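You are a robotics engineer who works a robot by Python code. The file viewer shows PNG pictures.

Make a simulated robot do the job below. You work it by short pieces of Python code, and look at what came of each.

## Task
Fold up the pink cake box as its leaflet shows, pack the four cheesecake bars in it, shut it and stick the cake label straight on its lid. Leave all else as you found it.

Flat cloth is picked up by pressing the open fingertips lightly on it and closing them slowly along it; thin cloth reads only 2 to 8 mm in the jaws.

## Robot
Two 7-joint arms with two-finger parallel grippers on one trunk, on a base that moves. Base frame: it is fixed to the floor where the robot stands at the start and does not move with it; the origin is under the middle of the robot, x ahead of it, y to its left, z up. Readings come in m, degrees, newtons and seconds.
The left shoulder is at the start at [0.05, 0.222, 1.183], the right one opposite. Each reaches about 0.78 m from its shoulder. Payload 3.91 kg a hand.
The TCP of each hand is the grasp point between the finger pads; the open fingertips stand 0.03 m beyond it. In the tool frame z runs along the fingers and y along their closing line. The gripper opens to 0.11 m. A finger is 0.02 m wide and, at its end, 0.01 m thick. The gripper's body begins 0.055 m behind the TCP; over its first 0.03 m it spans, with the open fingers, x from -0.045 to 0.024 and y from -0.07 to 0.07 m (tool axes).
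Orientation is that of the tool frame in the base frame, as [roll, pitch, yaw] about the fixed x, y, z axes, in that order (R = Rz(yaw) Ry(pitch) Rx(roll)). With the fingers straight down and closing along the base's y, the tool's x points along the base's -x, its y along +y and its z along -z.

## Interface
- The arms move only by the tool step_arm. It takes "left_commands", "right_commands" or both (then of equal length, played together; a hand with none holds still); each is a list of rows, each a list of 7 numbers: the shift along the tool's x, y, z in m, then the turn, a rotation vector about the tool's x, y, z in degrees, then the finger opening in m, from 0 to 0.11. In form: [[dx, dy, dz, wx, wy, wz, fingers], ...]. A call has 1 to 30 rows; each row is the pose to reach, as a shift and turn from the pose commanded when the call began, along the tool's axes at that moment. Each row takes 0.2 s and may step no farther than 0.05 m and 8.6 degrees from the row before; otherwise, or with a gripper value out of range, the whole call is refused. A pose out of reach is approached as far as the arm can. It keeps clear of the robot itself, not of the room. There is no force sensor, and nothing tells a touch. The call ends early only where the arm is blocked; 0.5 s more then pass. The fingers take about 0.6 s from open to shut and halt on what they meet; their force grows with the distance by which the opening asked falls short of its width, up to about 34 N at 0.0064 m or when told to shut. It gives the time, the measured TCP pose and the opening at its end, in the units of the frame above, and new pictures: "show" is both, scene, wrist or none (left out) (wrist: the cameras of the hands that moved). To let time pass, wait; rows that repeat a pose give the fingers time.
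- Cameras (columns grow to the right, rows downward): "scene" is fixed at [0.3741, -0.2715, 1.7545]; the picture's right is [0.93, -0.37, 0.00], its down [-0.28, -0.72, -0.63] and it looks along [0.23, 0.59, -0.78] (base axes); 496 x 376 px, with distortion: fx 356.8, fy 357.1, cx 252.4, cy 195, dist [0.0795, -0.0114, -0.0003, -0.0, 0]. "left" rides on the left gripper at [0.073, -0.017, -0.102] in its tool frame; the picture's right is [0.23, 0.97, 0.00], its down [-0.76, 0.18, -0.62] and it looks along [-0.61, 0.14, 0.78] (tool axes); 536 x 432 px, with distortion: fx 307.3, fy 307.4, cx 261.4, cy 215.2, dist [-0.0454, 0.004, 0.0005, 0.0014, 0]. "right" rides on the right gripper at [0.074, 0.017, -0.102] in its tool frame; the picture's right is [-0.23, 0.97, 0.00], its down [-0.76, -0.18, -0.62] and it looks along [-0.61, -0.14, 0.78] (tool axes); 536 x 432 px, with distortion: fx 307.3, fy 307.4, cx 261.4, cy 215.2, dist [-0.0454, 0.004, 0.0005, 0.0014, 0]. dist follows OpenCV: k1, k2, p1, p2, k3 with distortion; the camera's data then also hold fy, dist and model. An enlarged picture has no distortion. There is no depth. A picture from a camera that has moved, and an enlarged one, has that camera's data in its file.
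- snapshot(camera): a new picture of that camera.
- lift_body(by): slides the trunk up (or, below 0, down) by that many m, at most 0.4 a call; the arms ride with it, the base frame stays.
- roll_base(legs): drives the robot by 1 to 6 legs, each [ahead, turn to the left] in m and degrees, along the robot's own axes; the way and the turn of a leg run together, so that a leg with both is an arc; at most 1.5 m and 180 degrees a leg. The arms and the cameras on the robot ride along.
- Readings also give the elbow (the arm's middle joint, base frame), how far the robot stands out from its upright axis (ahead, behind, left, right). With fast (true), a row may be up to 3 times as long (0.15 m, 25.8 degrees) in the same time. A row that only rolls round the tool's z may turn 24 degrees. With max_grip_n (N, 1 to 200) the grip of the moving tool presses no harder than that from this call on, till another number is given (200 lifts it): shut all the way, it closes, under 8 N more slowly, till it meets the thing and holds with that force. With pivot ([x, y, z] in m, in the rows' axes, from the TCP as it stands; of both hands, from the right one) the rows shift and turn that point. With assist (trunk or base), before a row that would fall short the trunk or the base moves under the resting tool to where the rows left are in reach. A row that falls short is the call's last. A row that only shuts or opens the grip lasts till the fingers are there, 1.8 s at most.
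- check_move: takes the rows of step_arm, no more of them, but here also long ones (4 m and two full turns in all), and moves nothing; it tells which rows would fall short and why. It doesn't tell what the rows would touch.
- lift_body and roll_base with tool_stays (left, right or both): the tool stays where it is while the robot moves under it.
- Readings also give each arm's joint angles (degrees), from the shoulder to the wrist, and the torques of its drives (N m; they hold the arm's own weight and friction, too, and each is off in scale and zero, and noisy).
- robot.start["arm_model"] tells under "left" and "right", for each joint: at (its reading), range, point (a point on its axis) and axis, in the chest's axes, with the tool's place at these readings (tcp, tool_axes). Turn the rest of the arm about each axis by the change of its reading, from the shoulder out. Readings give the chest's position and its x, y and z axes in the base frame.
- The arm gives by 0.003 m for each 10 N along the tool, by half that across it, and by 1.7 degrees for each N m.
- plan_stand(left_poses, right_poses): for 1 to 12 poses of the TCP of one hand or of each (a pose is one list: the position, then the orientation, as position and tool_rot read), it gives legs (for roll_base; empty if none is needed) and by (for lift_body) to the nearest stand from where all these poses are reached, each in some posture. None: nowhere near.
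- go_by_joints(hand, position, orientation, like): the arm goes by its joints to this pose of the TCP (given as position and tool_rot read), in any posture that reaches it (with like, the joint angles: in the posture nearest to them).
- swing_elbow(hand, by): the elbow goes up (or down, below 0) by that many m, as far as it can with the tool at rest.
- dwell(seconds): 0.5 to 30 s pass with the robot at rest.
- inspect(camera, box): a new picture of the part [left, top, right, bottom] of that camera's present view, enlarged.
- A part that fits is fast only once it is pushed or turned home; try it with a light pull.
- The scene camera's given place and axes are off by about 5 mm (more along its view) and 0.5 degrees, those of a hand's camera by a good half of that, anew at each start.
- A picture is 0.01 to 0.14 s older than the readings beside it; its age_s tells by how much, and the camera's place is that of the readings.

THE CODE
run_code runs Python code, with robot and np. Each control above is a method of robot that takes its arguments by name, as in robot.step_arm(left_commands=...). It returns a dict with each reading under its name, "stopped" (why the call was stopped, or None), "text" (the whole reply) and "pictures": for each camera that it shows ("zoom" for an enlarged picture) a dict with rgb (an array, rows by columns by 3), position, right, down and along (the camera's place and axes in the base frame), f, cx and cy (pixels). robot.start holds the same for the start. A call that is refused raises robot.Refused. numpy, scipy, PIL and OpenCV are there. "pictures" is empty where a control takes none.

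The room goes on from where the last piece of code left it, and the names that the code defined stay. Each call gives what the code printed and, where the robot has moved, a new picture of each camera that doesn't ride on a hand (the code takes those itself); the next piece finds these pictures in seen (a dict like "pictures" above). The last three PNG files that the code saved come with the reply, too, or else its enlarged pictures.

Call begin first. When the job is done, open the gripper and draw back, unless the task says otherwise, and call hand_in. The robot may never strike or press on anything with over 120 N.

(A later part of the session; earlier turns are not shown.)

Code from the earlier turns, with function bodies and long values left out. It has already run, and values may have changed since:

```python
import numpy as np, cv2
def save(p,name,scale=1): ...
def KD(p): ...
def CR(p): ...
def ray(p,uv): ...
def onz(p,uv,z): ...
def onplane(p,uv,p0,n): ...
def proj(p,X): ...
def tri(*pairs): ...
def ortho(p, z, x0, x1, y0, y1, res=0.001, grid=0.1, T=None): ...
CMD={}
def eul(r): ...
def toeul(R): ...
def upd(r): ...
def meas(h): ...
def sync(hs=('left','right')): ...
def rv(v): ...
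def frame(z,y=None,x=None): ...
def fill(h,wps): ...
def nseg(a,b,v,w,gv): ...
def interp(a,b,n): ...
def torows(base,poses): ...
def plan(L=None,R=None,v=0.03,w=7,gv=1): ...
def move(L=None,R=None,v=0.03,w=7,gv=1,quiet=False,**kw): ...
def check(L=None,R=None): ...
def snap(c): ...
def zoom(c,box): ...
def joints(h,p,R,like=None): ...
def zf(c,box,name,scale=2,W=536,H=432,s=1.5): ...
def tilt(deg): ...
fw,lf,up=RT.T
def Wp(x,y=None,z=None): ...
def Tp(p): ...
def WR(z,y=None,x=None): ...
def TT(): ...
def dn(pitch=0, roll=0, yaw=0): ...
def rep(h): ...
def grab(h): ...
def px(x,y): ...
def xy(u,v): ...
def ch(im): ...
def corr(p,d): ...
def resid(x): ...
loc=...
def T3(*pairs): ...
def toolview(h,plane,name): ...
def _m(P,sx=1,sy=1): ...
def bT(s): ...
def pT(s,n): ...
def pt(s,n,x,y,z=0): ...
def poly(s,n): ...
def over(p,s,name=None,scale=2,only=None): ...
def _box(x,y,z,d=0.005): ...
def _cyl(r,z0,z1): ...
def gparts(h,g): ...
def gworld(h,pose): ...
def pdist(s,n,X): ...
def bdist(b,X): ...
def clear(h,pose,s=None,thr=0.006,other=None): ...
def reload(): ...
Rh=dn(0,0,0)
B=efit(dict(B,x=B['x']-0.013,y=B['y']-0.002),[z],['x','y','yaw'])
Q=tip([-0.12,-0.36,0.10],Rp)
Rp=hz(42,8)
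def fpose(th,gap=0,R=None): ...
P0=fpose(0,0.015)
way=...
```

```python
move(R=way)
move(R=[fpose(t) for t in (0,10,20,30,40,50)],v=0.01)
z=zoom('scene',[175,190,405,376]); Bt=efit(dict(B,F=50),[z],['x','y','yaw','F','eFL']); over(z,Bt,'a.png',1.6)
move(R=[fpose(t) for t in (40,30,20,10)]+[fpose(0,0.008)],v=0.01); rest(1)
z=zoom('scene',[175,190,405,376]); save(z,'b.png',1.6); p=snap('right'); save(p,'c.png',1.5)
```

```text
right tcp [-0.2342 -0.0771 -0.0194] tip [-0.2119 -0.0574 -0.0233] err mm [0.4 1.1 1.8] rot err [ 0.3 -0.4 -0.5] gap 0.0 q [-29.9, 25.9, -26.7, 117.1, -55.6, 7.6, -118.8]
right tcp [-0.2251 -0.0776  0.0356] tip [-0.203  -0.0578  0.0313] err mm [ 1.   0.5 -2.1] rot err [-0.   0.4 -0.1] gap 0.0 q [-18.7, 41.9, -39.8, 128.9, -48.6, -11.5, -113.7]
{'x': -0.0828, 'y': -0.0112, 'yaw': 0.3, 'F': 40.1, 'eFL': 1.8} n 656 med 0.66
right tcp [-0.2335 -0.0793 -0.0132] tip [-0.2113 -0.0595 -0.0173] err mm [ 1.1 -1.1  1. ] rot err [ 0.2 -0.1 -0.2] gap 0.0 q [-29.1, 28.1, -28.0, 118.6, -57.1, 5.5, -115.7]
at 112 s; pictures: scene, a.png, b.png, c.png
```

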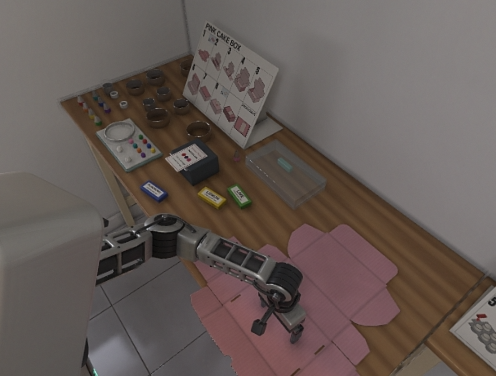

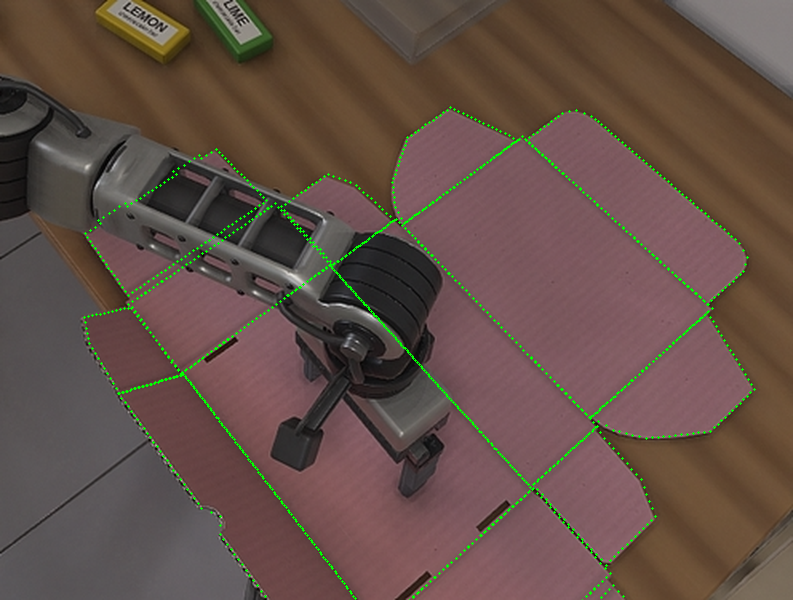

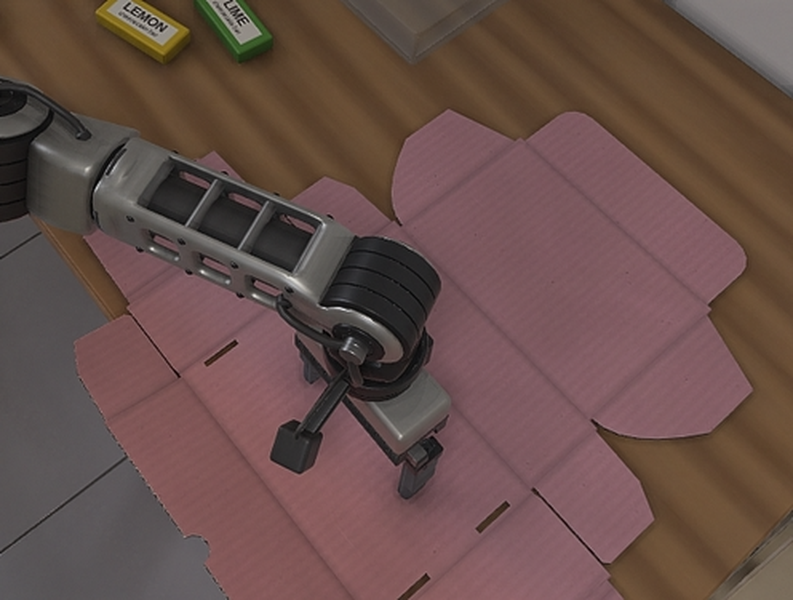

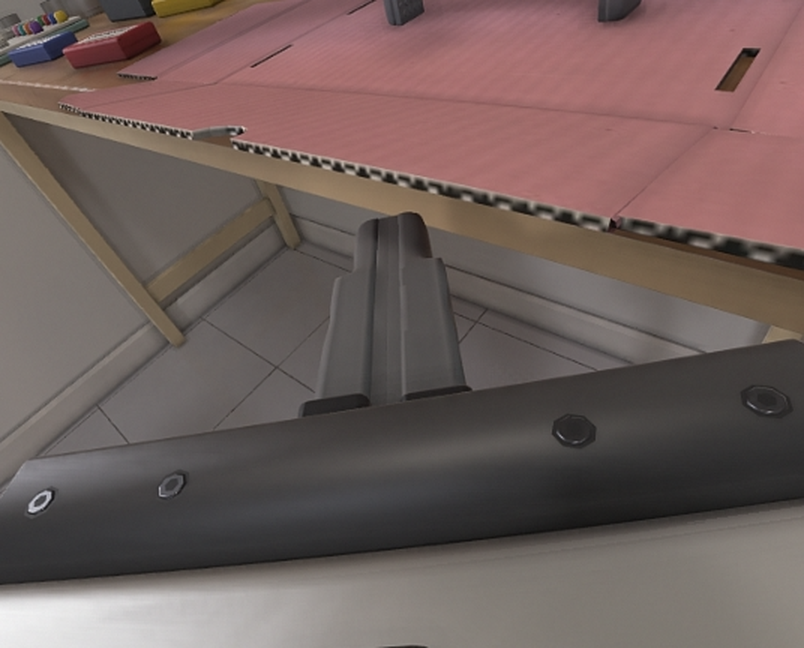

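```python
Bt=efit(dict(B,F=10),[z,p],['x','y','yaw','F','eFL','eFR']); B.update({k:Bt[k] for k in ('x','y','yaw')})
move(R=[fpose(t) for t in range(10,101,10)],v=0.01)
z=zoom('scene',[175,190,405,376]); p=snap('right'); Bt=efit(dict(B,F=92),[z,p],['x','y','yaw','F','eFL','eFR']); over(p,Bt,'a.png',1.5)
move(R=[fpose(t) for t in range(90,19,-10)],v=0.01); rest(1)
z=zoom('scene',[175,190,405,376]); save(z,'b.png',1.6); p=snap('right'); save(p,'c.png',1.5)
```

```text
{'x': -0.0838, 'y': -0.012, 'yaw': 0.5, 'F': 17.3, 'eFL': 1.5, 'eFR': 5.5} n 931 med 0.55
right tcp [-0.1828 -0.078   0.0617] tip [-0.1607 -0.058   0.0576] err mm [-2.1 -0.4  1.6] rot err [0.3 0.  0.1] gap 0.0 q [-2.3, 46.6, -47.6, 128.7, -37.9, -17.6, -113.3]
{'x': -0.0836, 'y': -0.0122, 'yaw': 0.6, 'F': 98.0, 'eFL': -3.0, 'eFR': 8.3} n 1072 med 0.64
right tcp [-0.236  -0.0783  0.0112] tip [-0.2139 -0.0585  0.0071] err mm [ 0.8 -0.3  0.3] rot err [ 0.2  0.  -0.1] gap 0.0 q [-26.5, 34.6, -32.8, 124.2, -58.1, -2.2, -110.7]
at 120 s; pictures: scene, a.png, b.png, c.png
```

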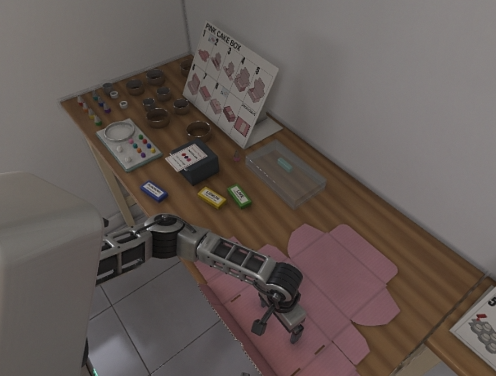

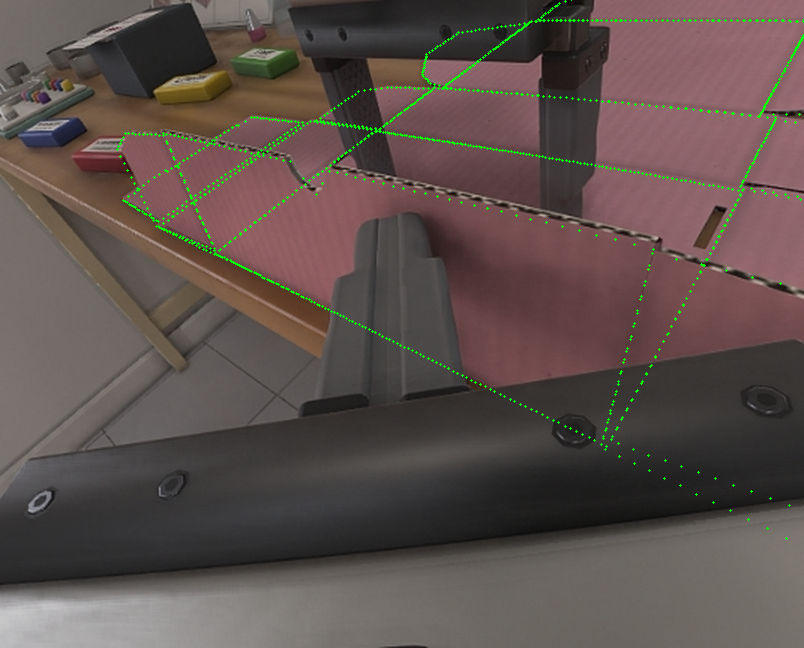

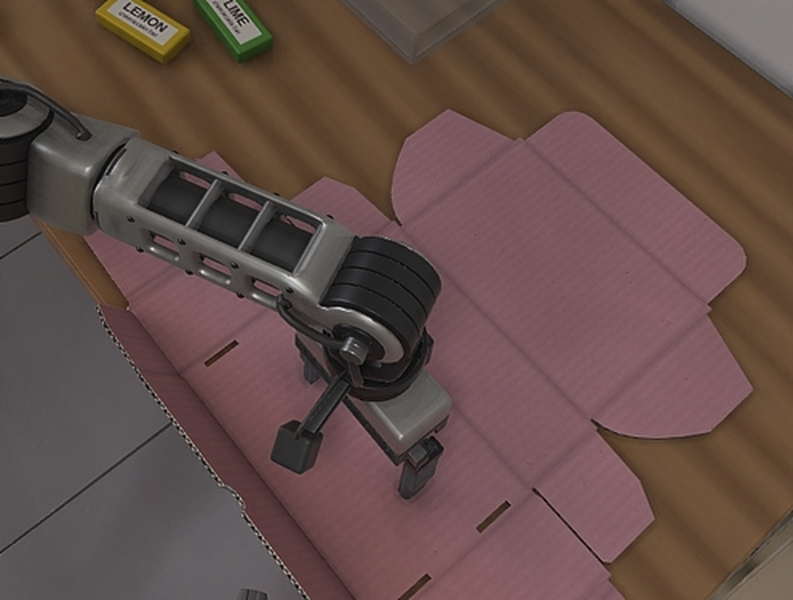

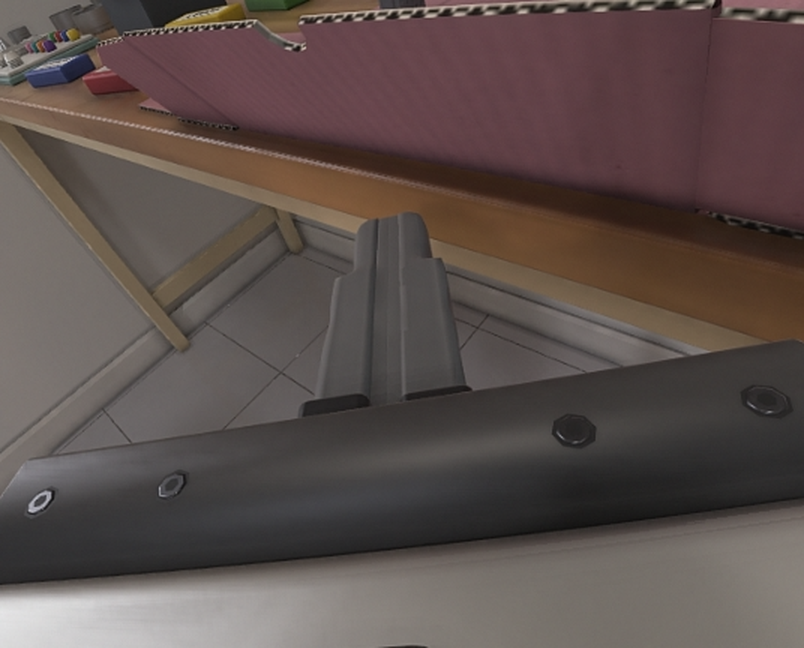

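```python
Bt=efit(dict(B,F=62),[z,p],['x','y','yaw','F'],rads=(0.012,0.008,0.004,0.002)); over(p,Bt,'a.png',1.5)
move(R=[fpose(t) for t in range(40,131,10)],v=0.01)
z=zoom('scene',[175,190,405,376]); p=snap('right'); Bt=efit(dict(B,F=128),[z,p],['x','y','yaw','F']); over(z,Bt,'b.png',1.5)
move(R=[fpose(t) for t in range(120,59,-10)],v=0.01); rest(1)
z=zoom('scene',[175,190,405,376]); p=snap('right');  Bt=efit(dict(B,F=88),[z,p],['x','y','yaw','F'],rads=(0.012,0.008,0.004,0.002)); over(p,Bt,'c.png',1.5);
```

```text
{'x': -0.0832, 'y': -0.0125, 'yaw': 0.6, 'F': 61.3} n 931 med 0.60
right tcp [-0.1581 -0.077   0.0549] tip [-0.1361 -0.057   0.0508] err mm [-1.9  0.3  0.2] rot err [0.3 0.2 0.3] gap 0.0 q [3.3, 46.0, -49.6, 124.3, -36.2, -16.4, -111.5]
{'x': -0.0821, 'y': -0.0125, 'yaw': 1.3, 'F': 121.7} n 964 med 0.60
right tcp [-0.2206 -0.0787  0.0452] tip [-0.1985 -0.0589  0.0411] err mm [-0.6 -0.8 -0.3] rot err [ 0.1 -0.  -0.1] gap 0.0 q [-15.5, 43.5, -41.8, 129.7, -48.3, -13.5, -111.9]
{'x': -0.0814, 'y': -0.0124, 'yaw': 1.3, 'F': 81.2} n 1127 med 0.60
at 128 s; pictures: scene, a.png, b.png, c.png
```

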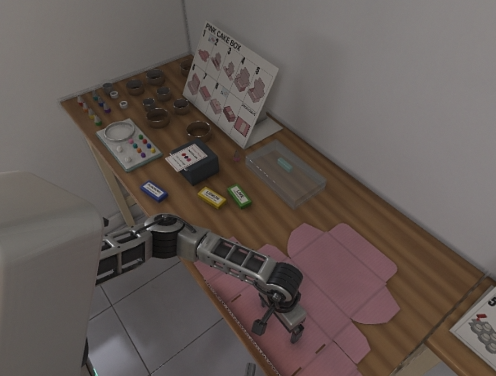

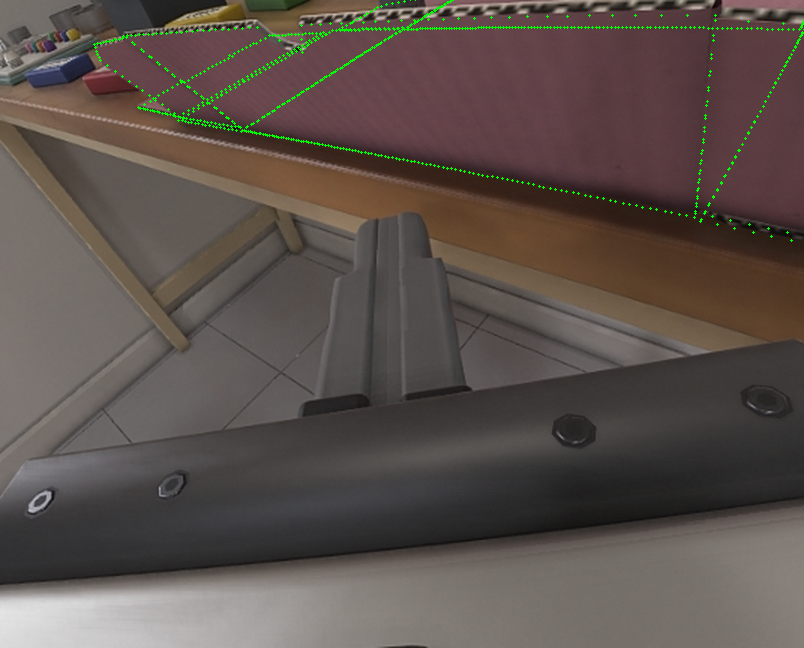

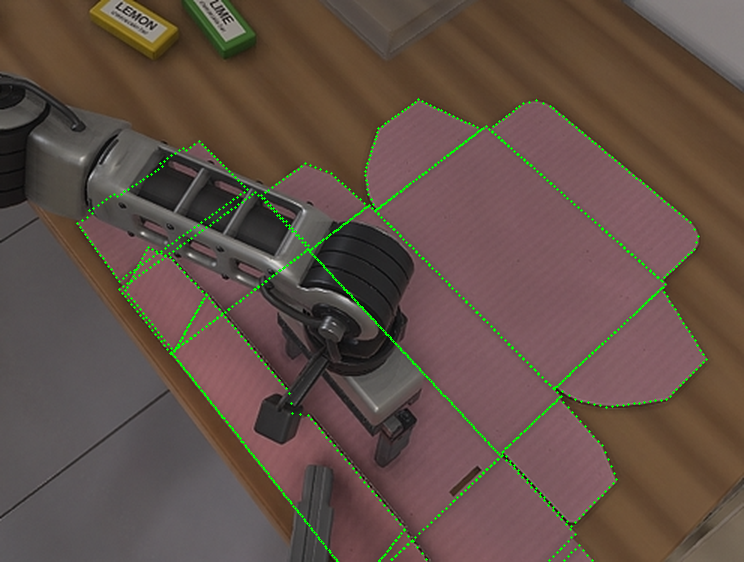

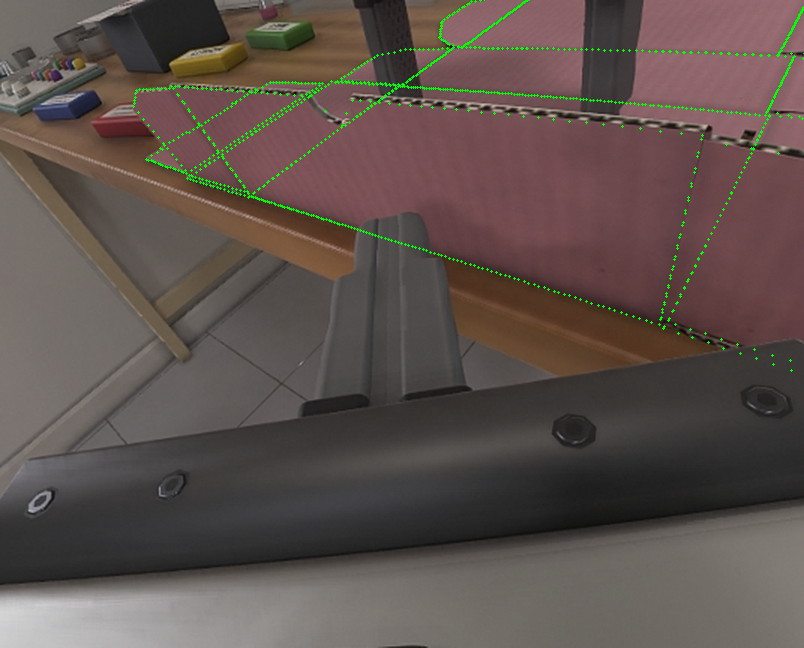

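```python
B.update({k:Bt[k] for k in ('x','y','yaw')})
move(L=[tip([-0.077,-0.016,-0.004],Rh,0.10)])
print(clear('right',fpose(138),dict(B,F=135),other=CMD['left']))
move(R=[fpose(t) for t in [70,80,90,100,110,120,130,137]],v=0.01)
z=zoom('scene',[175,190,405,376]); p=snap('right'); Bt=efit(dict(B,F=131),[z,p],['x','y','yaw','F'])
move(R=[fpose(t) for t in range(130,69,-10)],v=0.01); rest(1)
z=zoom('scene',[175,190,405,376]); p=snap('right');  Bt=efit(dict(B,F=88),[z,p],['x','y','yaw','F']); over(p,Bt,'c.png',1.5);
rest(10)
z=zoom('scene',[175,190,405,376]); p=snap('right');  Bt=efit(Bt,[z,p],['x','y','yaw','F']); over(z,Bt,'b.png',1.5);
```

```text
left tcp [-0.0752 -0.0146  0.0331] tip [-0.075  -0.0146  0.0031] err mm [1.8 1.4 7.1] rot err [-0.1 -0.4 -0.1] gap 0.1004 q [66.7, 9.9, -76.9, 79.1, -114.6, 93.6, -114.5]
['f+/F -0.7', 'f-/F 2.4']
right tcp [-0.1491 -0.0782  0.0532] tip [-0.1272 -0.0582  0.049 ] err mm [-1.5  0.1  1.7] rot err [0.2 0.2 0.3] gap 0.0 q [4.2, 45.2, -49.3, 122.5, -35.2, -15.4, -112.1]
{'x': -0.0814, 'y': -0.0124, 'yaw': 1.6, 'F': 130.0} n 1027 med 0.59
right tcp [-0.2087 -0.0794  0.0519] tip [-0.1866 -0.0595  0.0478] err mm [-0.3  0.3 -0. ] rot err [ 0.2 -0.1 -0.1] gap 0.0 q [-10.9, 45.5, -44.0, 129.8, -45.9, -15.5, -110.8]
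{'x': -0.0811, 'y': -0.0123, 'yaw': 1.6, 'F': 88.7} n 1119 med 0.65
{'x': -0.0811, 'y': -0.0123, 'yaw': 1.6, 'F': 88.7} n 1139 med 0.66
at 144 s; pictures: scene, c.png, b.png
```

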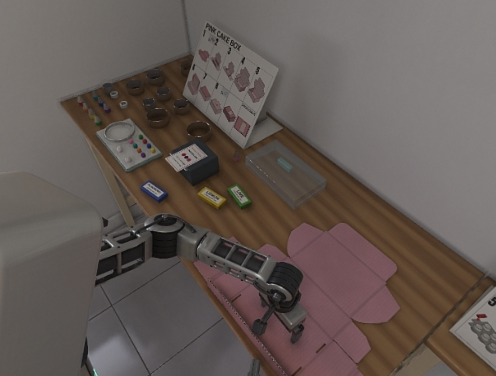

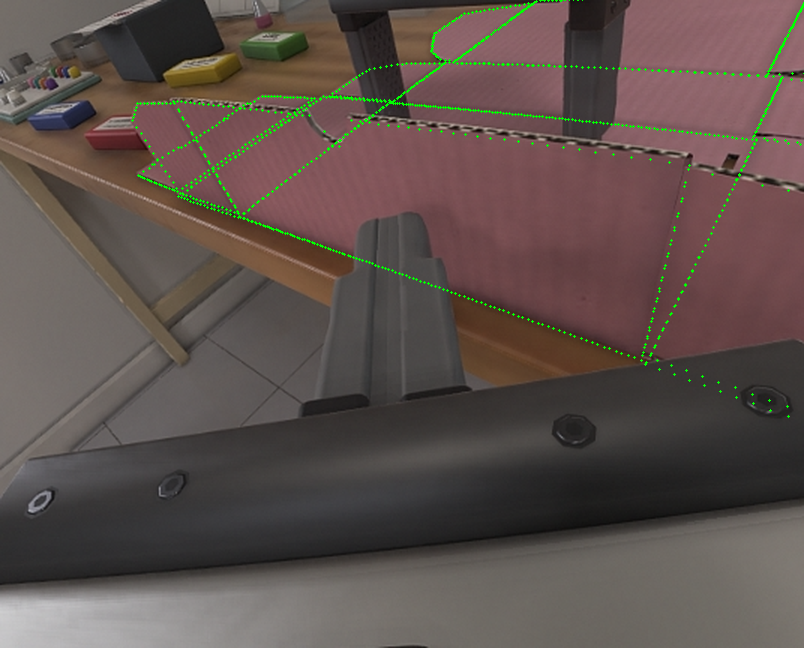

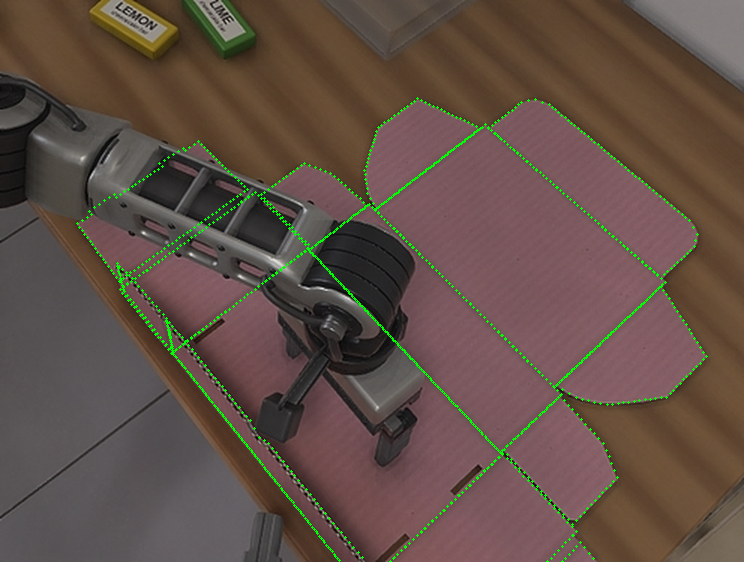

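```python
B=dict(Bt)
Bn=dict(B,x=-0.10,y=-0.122,yaw=0)
def bpose(s,th,az,el,roll,r=0.125,y=-0.11,gap=0):
    return push(dict(s,B=th),'lid',(0.076+r,y),hz(az,el,roll=roll),gap=gap)
c,C=chest()
for az,roll in [(70,0),(70,90),(70,-90),(60,0)]:
    print('az',az,'roll',roll)
    for th,y,r,gap in [(0,-0.155,0.14,0.012),(0,-0.155,0.14,0),(10,-0.15,0.14,0),(20,-0.125,0.13,0),(45,-0.11,.12,0),(90,-0.11,.12,0),(105,-0.11,.12,0)]:
        P_=bpose(Bn,th,az,0,roll,r,y,gap); print(th,Tp(P_[0]+0.03*P_[1][:,2]),clear('right',P_,dict(Bn,B=th)))
    P_=bpose(Bn,0,az,0,roll,0.14,-0.155,0.012)
    for dx,dz in [(0,-0.1),(0.06,-0.1)]:
        print(dx,dz); iks('right',P_[0],P_[1],ch=(c+fw*dx+up*dz,C),n=10)
```

```text
az 70 roll 0
0 [ 0.116  -0.277  -0.0225] []
0 [ 0.116  -0.277  -0.0105] ['f+/flR 0.2', 'f-/flR 0.2']
10 [ 0.1162 -0.272   0.0125] ['f+/flR 0.7', 'f-/flR -0.9']
20 [ 0.1031 -0.247   0.0321] ['f+/flR -0.6', 'f-/flR -0.9', 'body/eBR -0.7']
45 [ 0.0719 -0.232   0.075 ] ['f+/flR -1.0', 'f-/lid 0.2', 'f-/flR -1.0', 'body/eBR 0.3']
90 [-0.0129 -0.232   0.1212] ['f+/flR -0.9', 'f-/lid 0.2', 'f-/flR -1.0']
105 [-0.0421 -0.232   0.1206] ['f+/flR -0.9', 'f-/lid 0.2', 'f-/flR -1.0']
0 -0.1
   none
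0.06 -0.1
   [  68.   34. -122.   21. -142.  -89.   58.] margin 19 elbow [-0.19 -0.39  0.12]
   [  53.   32.  -40.   21.  -37.   89. -109.] margin 19 elbow [-0.21 -0.38  0.08]
   [  51.   28.  -12.   21.  -63.   92. -106.] margin 19 elbow [-0.21 -0.37  0.07]
   [ 52.  21.  27.  21.  78. -99.  75.] margin 16 elbow [-0.2  -0.35  0.07]
az 70 roll 90
0 [ 0.116  -0.277  -0.0225] []
0 [ 0.116  -0.277  -0.0105] ['f-/flR 0.2']
10 [ 0.1162 -0.272   0.0125] ['f-/flR -0.9']
20 [ 0.1031 -0.247   0.0321] ['f-/flR -1.0']
45 [ 0.0719 -0.232   0.075 ] ['f+/flR -1.0', 'f-/lid 0.2', 'f-/flR -1.0', 'body/eBR 0.2']
90 [-0.0129 -0.232   0.1212] ['f+/lid 0.2', 'f+/flR -0.9', 'f-/lid 0.2', 'f-/flR -0.9']
105 [-0.0421 -0.232   0.1206] ['f+/lid 0.2', 'f+/flR -1.0', 'f-/lid 2.3', 'f-/flR -1.0']
0 -0.1
   none
0.06 -0.1
   [  68.   34. -124.   21. -140.  -89.  148.] margin 19 elbow [-0.19 -0.39  0.12]
   [ 58.  35. -70.  21.  -9.  87. -24.] margin 19 elbow [-0.21 -0.39  0.1 ]
   [ 52.  30. -27.  21. -48.  90. -17.] margin 19 elbow [-0.21 -0.38  0.08]
   [  58.   16.   70.   20.   32. -106.  160.] margin 9 elbow [-0.18 -0.34  0.08]
   [ 51.  28. -16.  21. 121. -92. 164.] margin 8 elbow [-0.21 -0.37  0.07]
az 70 roll -90
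0 [ 0.116  -0.277  -0.0225] ['cam/iR -0.4']
0 [ 0.116  -0.277  -0.0105] ['f+/flR 0.2', 'cam/iR 1.0']
10 [ 0.1162 -0.272   0.0125] ['f+/flR -0.9']
20 [ 0.1031 -0.247   0.0321] ['f+/flR -1.0']
45 [ 0.0719 -0.232   0.075 ] ['f+/lid 0.2', 'f+/flR -1.0', 'f-/flR -1.0', 'body/eBR 0.2']
90 [-0.0129 -0.232   0.1212] ['f+/lid 0.2', 'f+/flR -0.9', 'f-/lid 0.2', 'f-/flR -0.9']
105 [-0.0421 -0.232   0.1206] ['f+/lid 2.3', 'f+/flR -1.0', 'f-/lid 0.2', 'f-/flR -1.0']
0 -0.1
   none
0.06 -0.1
   [  68.   34. -122.   21. -142.  -89.  -32.] margin 19 elbow [-0.19 -0.39  0.12]
   [  64.   35. -100.   21.   18.   87.  151.] margin 19 elbow [-0.2  -0.39  0.11]
   [  52.   20.   31.   21.   74. -100.  -15.] margin 15 elbow [-0.2  -0.35  0.07]
   [  63.   15.   96.   20.    3. -107.  -25.] margin 8 elbow [-0.18 -0.33  0.1 ]
az 60 roll 0
0 [ 0.116  -0.277  -0.0225] []
0 [ 0.116  -0.277  -0.0105] ['f+/flR 0.2', 'f-/flR 0.2']
10 [ 0.1162 -0.272   0.0126] ['f+/flR 0.2', 'f-/flR -1.0']
20 [ 0.103  -0.247   0.0323] ['f+/flR -1.0', 'f-/flR -1.0', 'body/eBR -0.8']
45 [ 0.0715 -0.232   0.0754] ['f+/flR -1.0', 'f-/lid -0.9', 'f-/flR -0.9', 'body/eBR -0.7']
90 [-0.0137 -0.232   0.1212] ['f+/flR -0.9', 'f-/lid -0.7', 'f-/flR -0.8']
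105 [-0.0428 -0.232   0.1204] ['f+/flR -1.0', 'f-/lid -0.8', 'f-/flR -1.0']
0 -0.1
   none
0.06 -0.1
   [  37.   39.  -28.   49.  -38.   68. -102.] margin 47 elbow [-0.27 -0.42  0.05]
   [ 33.  28.  -2.  49. -64.  77. -94.] margin 38 elbow [-0.27 -0.38  0.02]
   [ 35.  17.  23.  49.  90. -88.  88.] margin 27 elbow [-0.25 -0.33  0.01]
   [  73.   47. -119.   49. -141.  -68.   48.] margin 23 elbow [-0.22 -0.44  0.15]
at 144 s; pictures: none, as the robot has not moved
```

```python
move(R=[tip([-0.215,-0.12,0.06],Rp),tip([-0.215,-0.25,0.08],Rp),tip([-0.14,-0.35,0.10],hz(50,10))])
move(L=[tip([-0.076,-0.015,0.03],Rh,0.10),tip([-0.076,-0.015,0.10],Rh,0.06)])
s=open('/workdir/b.py').read()
s+='''
def loc(s,x,y,z):
    v=rv([0,0,s['yaw']])@np.array([x,y,z]); return v+np.array([s['x'],s['y'],0])
def carry(h,s0,s1,pose=None):
    p,R,g=pose or CMD[h]; D=bT(s1)@np.linalg.inv(bT(s0))
    return (Wp(D[:3,:3]@Tp(p)+D[:3,3]),RT@D[:3,:3]@RT.T@R,g)
def mix(s0,s1,t): return {k:s0.get(k,0)+(s1.get(k,0)-s0.get(k,0))*t for k in set(s0)|set(s1)}
'''
open('/workdir/b.py','w').write(s); reload()
Rg=dn(0,0,90+B['yaw'])
move(L=[tip(loc(B,-0.077,0.035,0.10),Rg,0.035)]); resync('left')
z=zoom('scene',[175,190,405,376]); B=efit(B,[z],['x','y','yaw','F'])
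move(L=[tip(loc(B,-0.077,0.035,0.085),Rg,0.035)])
p=snap('left'); over(p,B,'a.png',1.5);
```

```text
right tcp [-0.1596 -0.3731  0.1043] tip [-0.1405 -0.3506  0.0992] err mm [-0.6 -0.5 -0.9] rot err [ 0.1 -0.3 -0.4] gap 0.0 q [-39.0, 59.8, 24.5, 103.7, -30.5, 48.6, -96.4]
left tcp [-0.0756 -0.0133  0.1293] tip [-0.0755 -0.0132  0.0993] err mm [ 0.4  1.7 -0.7] rot err [ 0.2 -0.3 -0.3] gap 0.0594 q [77.9, 10.7, -74.1, 83.1, -104.1, 101.9, -111.1]
left tcp [-0.1591  0.0222  0.1303] tip [-0.159   0.0224  0.1003] err mm [-0.   1.7  0.3] rot err [ 0.3 -0.1 -0.3] gap 0.0345 q [79.9, 22.6, -79.2, 108.4, -96.9, 99.7, -4.5]
{'x': -0.0817, 'y': -0.0122, 'yaw': 1.5, 'F': 86.1} n 561 med 0.64
left tcp [-0.1588  0.022   0.1143] tip [-0.1589  0.022   0.0843] err mm [ 0.7  1.3 -0.7] rot err [-0.   0.1  0.3] gap 0.0345 q [78.2, 22.6, -80.4, 108.1, -98.7, 98.1, -4.4]
at 154 s; pictures: scene, a.png
```

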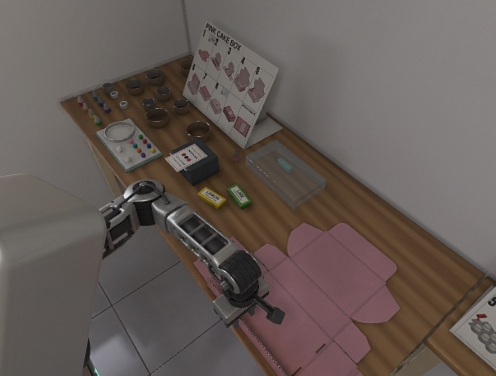

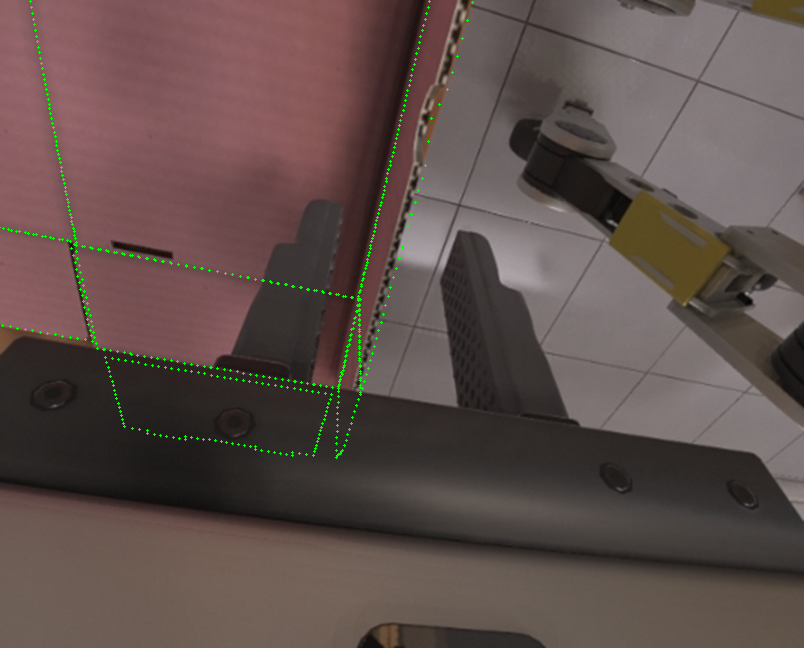

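```python
B['F']=88.5
move(L=[tip(loc(B,-0.0765,0.035,0.03),Rg,0.035)]); move(L=[(None,None,0.0)])
Bn=dict(B,x=-0.097,y=-0.08,yaw=-35)
Bm=dict(B,x=-0.10,y=-0.045,yaw=-17)
g0=CMD['left']
move(L=[carry('left',B,mix(B,Bm,t),g0) for t in np.linspace(0.2,1,5)],v=0.008,w=3)
z=zoom('scene',[175,190,425,376]); Bt=efit(Bm,[z],['x','y','yaw'],rads=(0.015,0.008,0.004,0.002)); over(z,Bt,'a.png',1.8);
```

```text
left tcp [-0.1592  0.021   0.0598] tip [-0.1593  0.021   0.0298] err mm [-0.2  0.2 -0.2] rot err [-0.   0.2  0.3] gap 0.0345 q [73.1, 22.8, -84.9, 106.4, -105.1, 92.9, -5.9]
left tcp [-0.1593  0.0211  0.0597] tip [-0.1592  0.0209  0.0297] err mm [-0.3  0.4 -0.3] rot err [-0.4 -0.2  0.1] gap 0.0023 q [73.1, 23.1, -84.9, 106.8, -105.4, 92.6, -5.8]
left tcp [-0.162   0.0103  0.0608] tip [-0.1619  0.01    0.0308] err mm [ 0.9 -0.6  0.8] rot err [-0.5 -0.2  0.5] gap 0.0025 q [74.3, 21.4, -86.4, 106.2, -104.8, 91.6, -22.4]
{'x': -0.0988, 'y': -0.0442, 'yaw': -16.0} n 441 med 0.55
at 157 s; pictures: scene, a.png
```

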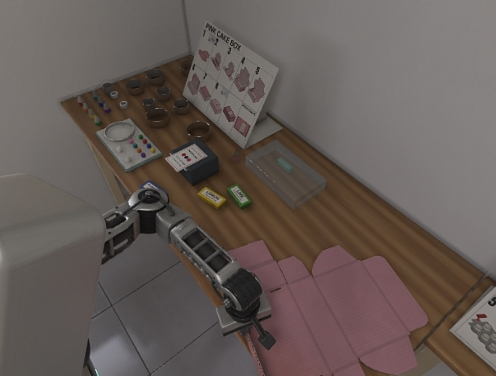

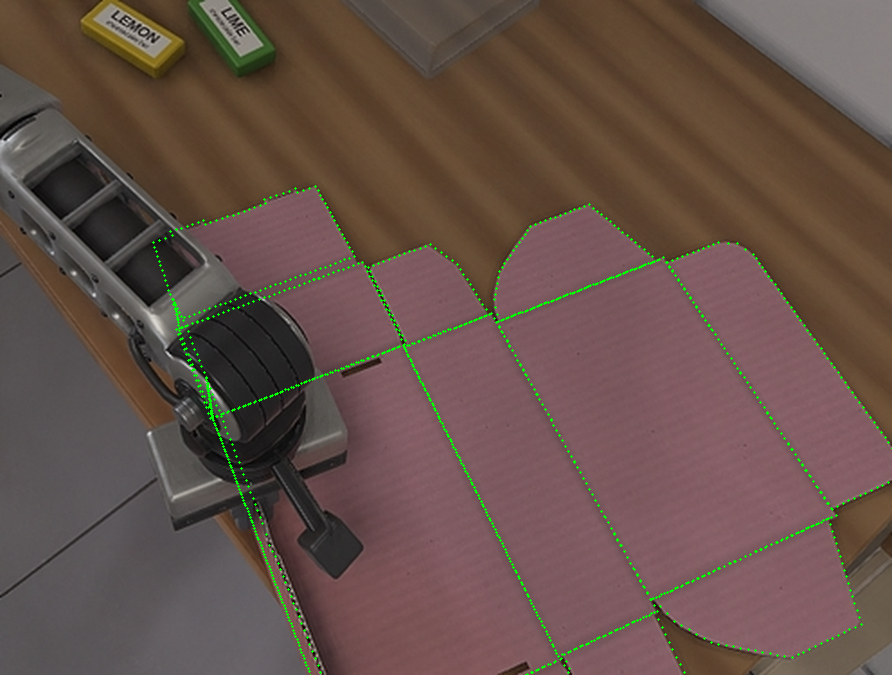

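```python
for t in np.linspace(0,1,5):
    s_=mix(Bm,Bn,t); Q=poly(s_,'tuck'); print(np.round(pdist(s_,'tuck',np.array([[0.237,-0.28,0.001]])),3),end=' ')
move(L=[carry('left',B,mix(Bm,Bn,t),g0) for t in np.linspace(0.2,1,5)],v=0.008,w=3)
z=zoom('scene',[205,200,465,376]); Bt=efit(Bn,[z],['x','y','yaw'],rads=(0.015,0.008,0.004,0.002)); over(z,Bt,'a.png',1.8);
```

```text
[0.042] [0.03] [0.031] [0.028] [0.022] left tcp [-0.1403 -0.0078  0.0591] tip [-0.1404 -0.0079  0.0291] err mm [-0.7 -0.4 -0.9] rot err [-0.2  0.3  0.3] gap 0.0025 q [76.1, 17.0, -87.4, 98.4, -103.1, 90.3, -43.6]
{'x': -0.0959, 'y': -0.0799, 'yaw': -34.1} n 403 med 0.58
at 160 s; pictures: scene, a.png
```

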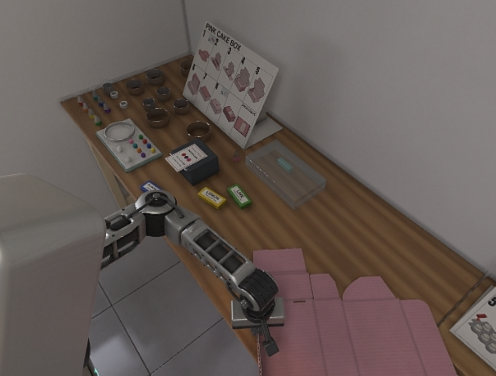

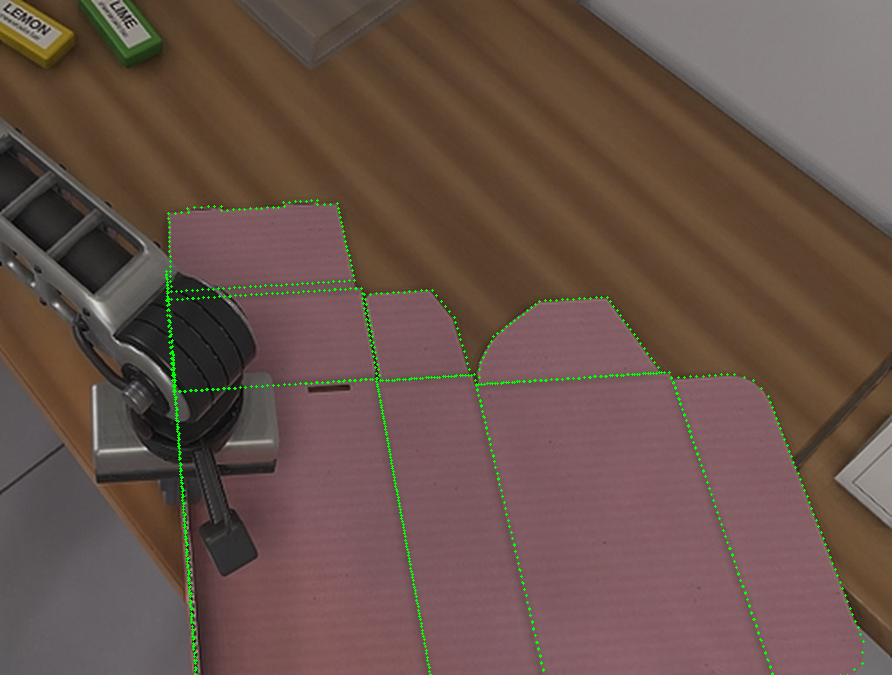

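```python
B=dict(Bt)
s=open('/workdir/b.py').read()
s+='''
def lR(s,R): return RT@rv([0,0,s['yaw']])@RT.T@R
'''
open('/workdir/b.py','w').write(s); reload()
move(L=[(None,None,0.03)])
Rh=lR(B,dn(15,0,0))
hold=tip(loc(B,-0.017,-0.02,0.0055),Rh,0.10)
print(clear('left',hold,B))
def bpose(s,th,az=97,el=0,roll=0,r=0.115,y=-0.103,gap=0,lid=0):
    return push(dict(s,B=th,lid=lid),'lid',(0.076+r,y),lR(s,hz(az,el,roll=roll)),gap=gap)
c,C=chest()
for th,y,r,gap in [(0,-0.125,0.135,0.012),(0,-0.125,0.135,0),(10,-0.12,0.13,0),(20,-0.11,0.12,0),(45,-0.103,.115,0),(90,-0.103,.115,0),(105,-0.103,.115,0),(131,-0.103,.115,0)]:
    P_=bpose(B,th,r=r,y=y,gap=gap); print(th,Tp(P_[0]+0.03*P_[1][:,2]),clear('right',P_,dict(B,B=th),other=hold),clear('left',hold,dict(B,B=th)))
P_=bpose(B,0,r=0.135,y=-0.125,gap=0.012)
for dx,dz in [(0,0),(0,-0.08)]:
    print(dx,dz); iks('right',P_[0],P_[1],ch=(c+fw*dx+up*dz,C),n=10)
```

```text
left tcp [-0.1403 -0.0078  0.0591] tip [-0.1404 -0.0079  0.0291] err mm [-0.7 -0.4 -0.9] rot err [-0.2  0.2  0.3] gap 0.0305 q [76.1, 17.0, -87.4, 98.4, -103.1, 90.3, -43.7]
['f+/table 2.8', 'f+/base 0.6', 'f-/table 2.8', 'f-/base 0.6']
0 [ 0.0086 -0.3018 -0.0225] [] ['f+/table 2.8', 'f+/base 0.6', 'f-/table 2.8', 'f-/base 0.6']
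0 [ 0.0086 -0.3018 -0.0105] ['f+/flR 0.2', 'f-/flR 0.2'] ['f+/table 2.8', 'f+/base 0.6', 'f-/table 2.8', 'f-/base 0.6']
10 [ 0.0076 -0.295   0.0106] ['f+/flR 2.0', 'f-/flR 0.1'] ['f+/table 2.8', 'f+/base 0.6', 'f-/table 2.8', 'f-/base 0.6']
20 [ 0.0028 -0.2797  0.0285] ['f+/lid 4.2', 'f+/flR 3.8', 'f-/lid 2.7', 'f-/flR 0.1'] ['f+/table 2.8', 'f+/base 0.6', 'f-/table 2.8', 'f-/base 0.6']
45 [-0.0141 -0.2598  0.0712] ['f-/lid 0.2', 'f-/flR -0.0'] ['f+/table 2.8', 'f+/base 0.6', 'f-/table 2.8', 'f-/base 0.6']
90 [-0.0812 -0.2144  0.1162] ['f-/lid 0.2', 'f-/flR -0.1'] ['f+/table 2.8', 'f+/base 0.6', 'f-/table 2.8', 'f-/base 0.6']
105 [-0.1042 -0.1987  0.1159] ['f-/lid 0.2', 'f-/flR -0.1'] ['f+/table 2.8', 'f+/base 0.6', 'f-/table 2.8', 'f-/base 0.6']
131 [-0.1433 -0.1723  0.0985] ['f-/lid 0.2', 'f-/flR -0.0'] ['f+/table 2.8', 'f+/base 0.6', 'f-/table 2.8', 'f-/base 0.6', 'body/lid -0.5', 'wrist/lid -0.6', 'wrist/tuck -0.7']
0 0
   [  54.   36. -118.   21. -137.  -87.   47.] margin 19 elbow [-0.29 -0.4   0.17]
   [  37.   27.    1.   21.  -68.   91. -116.] margin 19 elbow [-0.31 -0.37  0.12]
   [  39.   32.  -29.   21.  -38.   87. -120.] margin 19 elbow [-0.31 -0.39  0.13]
   [ 39.  21.  33.  21.  79. -97.  64.] margin 18 elbow [-0.3  -0.35  0.12]
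0 -0.08
   [  29.   44.  -24.   54.  -36.   73. -104.] margin 42 elbow [-0.36 -0.44  0.05]
   [ 27.  24.  18.  54. 102. -90.  88.] margin 25 elbow [-0.34 -0.36  0.01]
   [  70.   53. -119.   54. -144.  -73.   45.] margin 20 elbow [-0.31 -0.47  0.17]
at 160 s; pictures: scene
```

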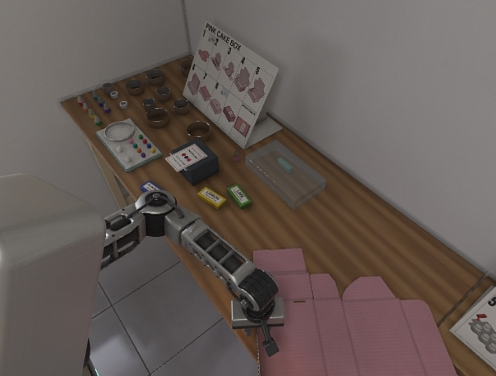

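```python
pl=tippos('left')
move(L=[tip([pl[0],pl[1],0.16],CMD['left'][1])],R=[tip([-0.10,-0.38,0.13],hz(60,5))])
upd(robot.lift_body(by=-0.06)); sync(); rep('left'); rep('right')
move(L=[tip(loc(B,-0.017,-0.02,0.10),Rh,0.10)])
move(L=[tip(loc(B,-0.017,-0.02,0.02),Rh,0.10)]); resync('left')
move(L=[tip(loc(B,-0.017,-0.02,0.008),Rh,0.10),tip(loc(B,-0.017,-0.02,0.0),Rh,0.10)],v=0.005)
z=zoom('scene',[205,200,465,376]); p=snap('left'); B=efit(B,[z,p],['x','y','yaw']); over(p,B,'a.png',1.5);
def bp(th,gap=0):
    y=np.interp(th,[0,10,20,45],[-0.125,-0.12,-0.11,-0.103]); r=np.interp(th,[0,10,20,45],[0.135,0.13,0.12,0.115])
    return bpose(B,th,r=r,y=y,gap=gap)
P0=bp(0,0.015); Rq=P0[1]
way=[tip(loc(B,0.215,-0.21,0.05),Rq),tip(loc(B,0.215,-0.20,-0.026),Rq),P0]
check(R=way+[bp(t) for t in (0,20,45,70,90,110,131)])
for p in plan(R=way,v=0.02,w=15)['right']:
    c=clear('right',p,B,thr=0.01)
    if c: print(Tp(p[0]),c)
```

```text
left tcp [-0.1402 -0.007   0.1898] tip [-0.1403 -0.0071  0.1598] err mm [ 0.2  0.9 -0.2] rot err [-0.2  0.3  0.3] gap 0.0305 q [89.2, 16.4, -79.9, 99.3, -88.9, 99.7, -41.7]
right tcp [-0.1152 -0.4065  0.1316] tip [-0.1002 -0.3807  0.1292] err mm [-0.2 -0.6 -1. ] rot err [ 0.5  0.  -0.1] gap 0.0 q [-9.7, 65.1, 3.5, 81.9, -24.6, 68.2, -98.5]
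left tcp [-0.1404 -0.0065  0.1312] tip [-0.1405 -0.0066  0.1012] err mm [0. 0. 0.] rot err [0. 0. 0.] gap 0.0305 q [89.1, 16.5, -79.8, 99.4, -89.0, 99.8, -41.7]
right tcp [-0.115  -0.4054  0.0731] tip [-0.1001 -0.3795  0.0707] err mm [0. 0. 0.] rot err [0. 0. 0.] gap 0.0 q [-9.6, 65.1, 3.3, 81.8, -24.6, 68.1, -98.6]
left tcp [-0.1291 -0.0833  0.128 ] tip [-0.1226 -0.0877  0.099 ] err mm [-1.5 -0.8 -1. ] rot err [ 0.1 -0.2 -0.2] gap 0.0996 q [91.4, 8.4, -84.1, 98.5, -100.3, 87.4, -124.5]
left tcp [-0.1284 -0.0832  0.0479] tip [-0.1219 -0.0875  0.0189] err mm [-0.8 -0.6 -1.1] rot err [ 0.1 -0.2 -0.1] gap 0.0996 q [84.1, 8.8, -91.4, 98.6, -108.8, 80.3, -123.1]
left tcp [-0.1271 -0.082   0.0349] tip [-0.1206 -0.0866  0.006 ] err mm [0.5 0.5 5.9] rot err [-0.3 -0.3 -0.2] gap 0.0992 q [82.9, 9.0, -92.6, 98.1, -110.3, 78.7, -123.3]
{'x': -0.0961, 'y': -0.0796, 'yaw': -34.2} n 613 med 0.66
every row is in reach
at 170 s; pictures: scene, a.png
```

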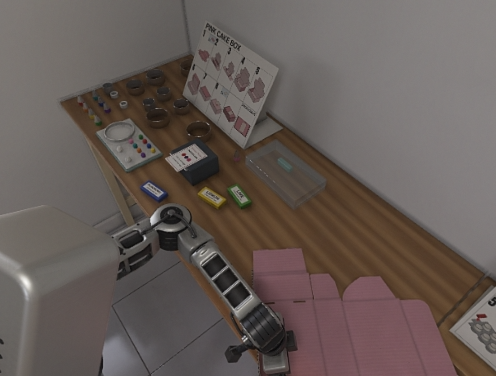

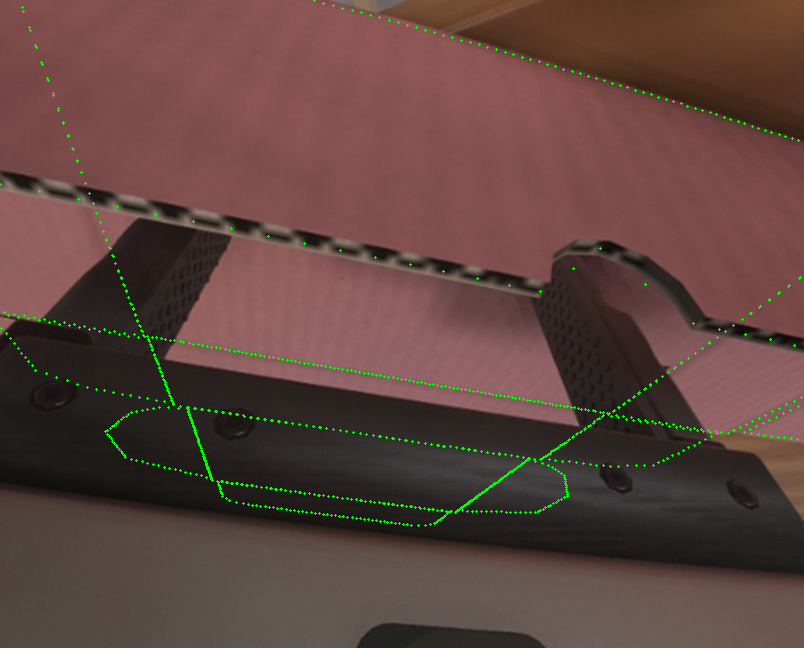

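```python
move(R=way); p=snap('right'); over(p,B,'a.png',1.5)
move(R=[bp(t) for t in (0,5,10,15,20,28,36,45)],v=0.01)
p=snap('right'); z=zoom('scene',[205,200,465,376]); Bt=efit(dict(B,B=43),[z,p],['x','y','yaw','B','lid'],rads=(0.015,0.008,0.004,0.002)); over(p,Bt,'b.png',1.5); over(z,Bt,'c.png',1.5);
```

```text
right tcp [-0.0052 -0.328  -0.0252] tip [ 0.0085 -0.3013 -0.0253] err mm [0.5 0.3 0.3] rot err [-0.2 -0.   0. ] gap 0.0 q [30.0, 38.1, -21.3, 44.3, -41.0, 77.9, -107.8]
right tcp [-0.0286 -0.2888  0.0695] tip [-0.0147 -0.2622  0.0694] err mm [-0.3 -2.5 -1.7] rot err [-0.2  0.  -0.3] gap 0.0 q [18.6, 48.9, -17.1, 79.7, -38.8, 59.3, -91.1]
{'x': -0.0978, 'y': -0.0771, 'yaw': -34.1, 'B': 40.9, 'lid': 2.9} n 1160 med 0.97
at 176 s; pictures: scene, a.png, b.png, c.png
```

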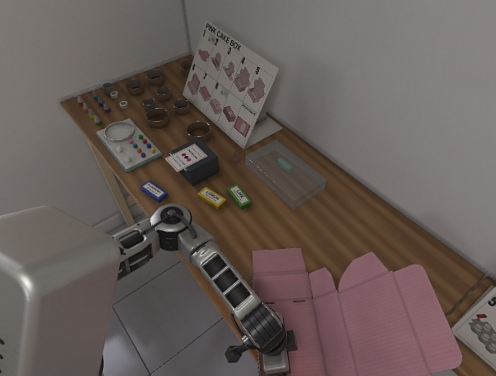

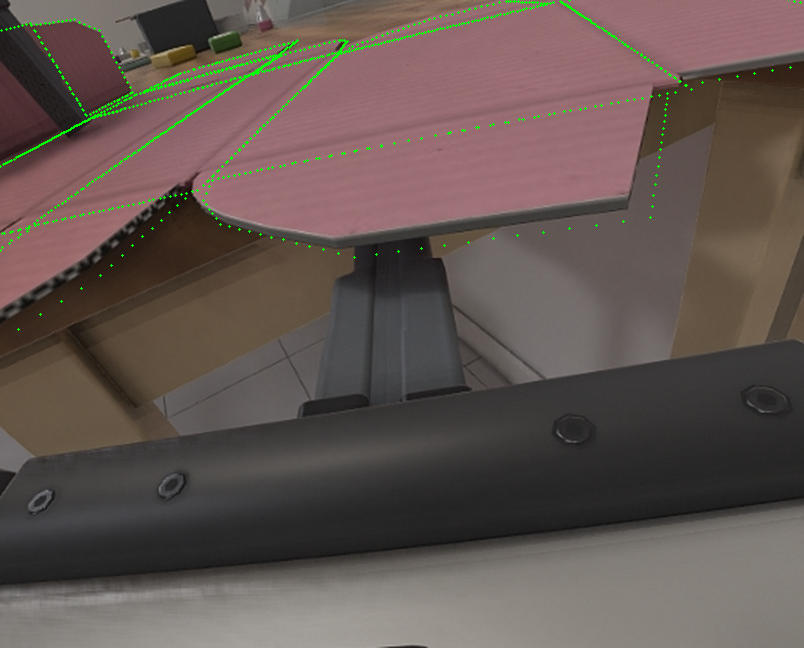

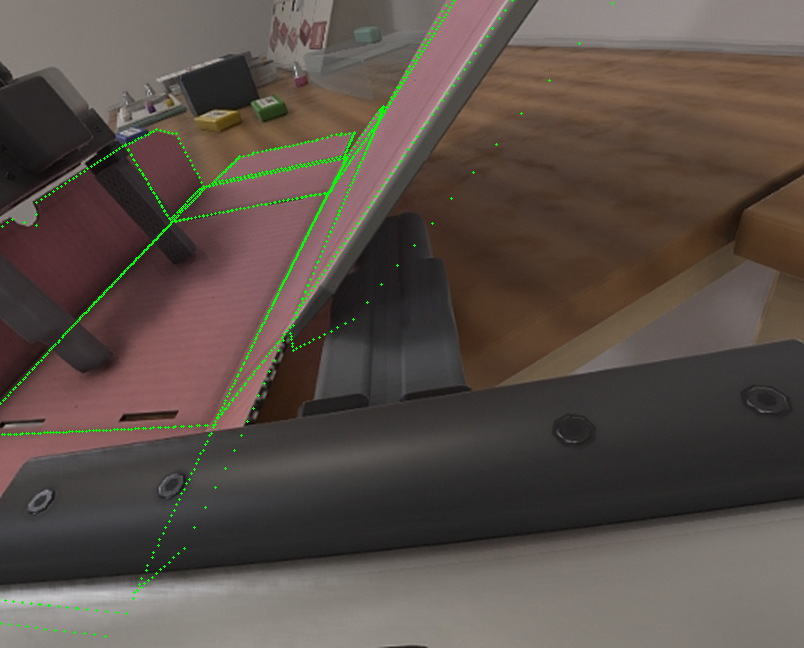

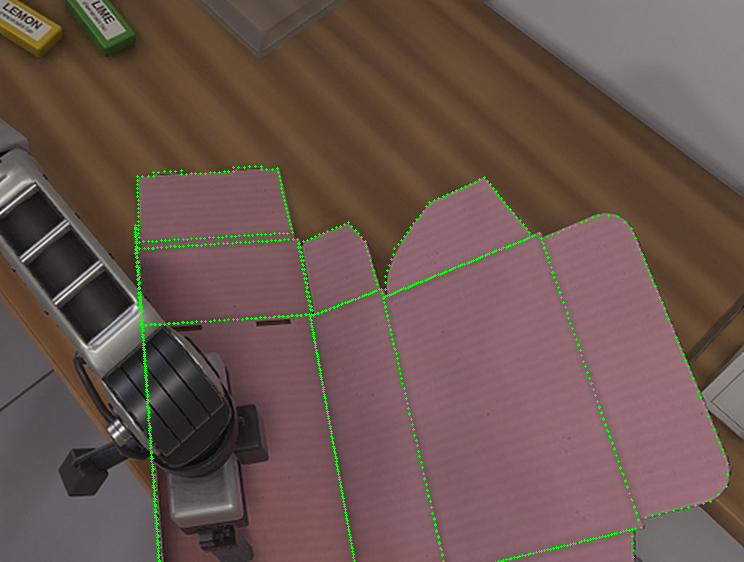

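```python
def bp(th,gap=0,lid=0,r=0.112):
    y=np.interp(th,[45,70],[-0.103,-0.096]); return bpose(B,th,r=r,y=y,gap=gap,lid=lid)
for t in (55,70,90,110,120): print(t,clear('right',bp(t),dict(B,B=t),other=CMD['left']),clear('left',(*meas('left'),0.1),dict(B,B=t))[4:])
move(R=[bp(t) for t in range(50,111,10)],v=0.01)
p=snap('right'); z=zoom('scene',[205,200,465,376]); Bt=efit(dict(B,B=105,lid=5),[z,p],['x','y','yaw','B','lid'],rads=(0.015,0.008,0.004,0.002)); over(p,Bt,'b.png',1.5); over(z,Bt,'c.png',1.5);
```

```text
55 ['f-/lid 0.2', 'f-/flR -0.1'] []
70 ['f-/lid 0.2', 'f-/flR -0.1'] []
90 ['f-/lid 0.2', 'f-/flR -0.1'] []
110 ['f-/lid 0.2', 'f-/flR -0.1'] []
120 ['f-/lid 0.2', 'f-/flR -0.1'] ['body/lid 0.9', 'wrist/lid -0.8', 'wrist/tuck -0.7']
right tcp [-0.121  -0.2168  0.1107] tip [-0.1072 -0.1902  0.1105] err mm [ 0.3 -2.3 -0.7] rot err [-0.4 -0.1 -0.2] gap 0.0 q [-3.9, 58.6, -8.5, 114.1, -36.6, 37.8, -86.6]
{'x': -0.0981, 'y': -0.0785, 'yaw': -34.5, 'B': 100.2, 'lid': 13.8} n 614 med 0.67
at 180 s; pictures: scene, b.png, c.png
```

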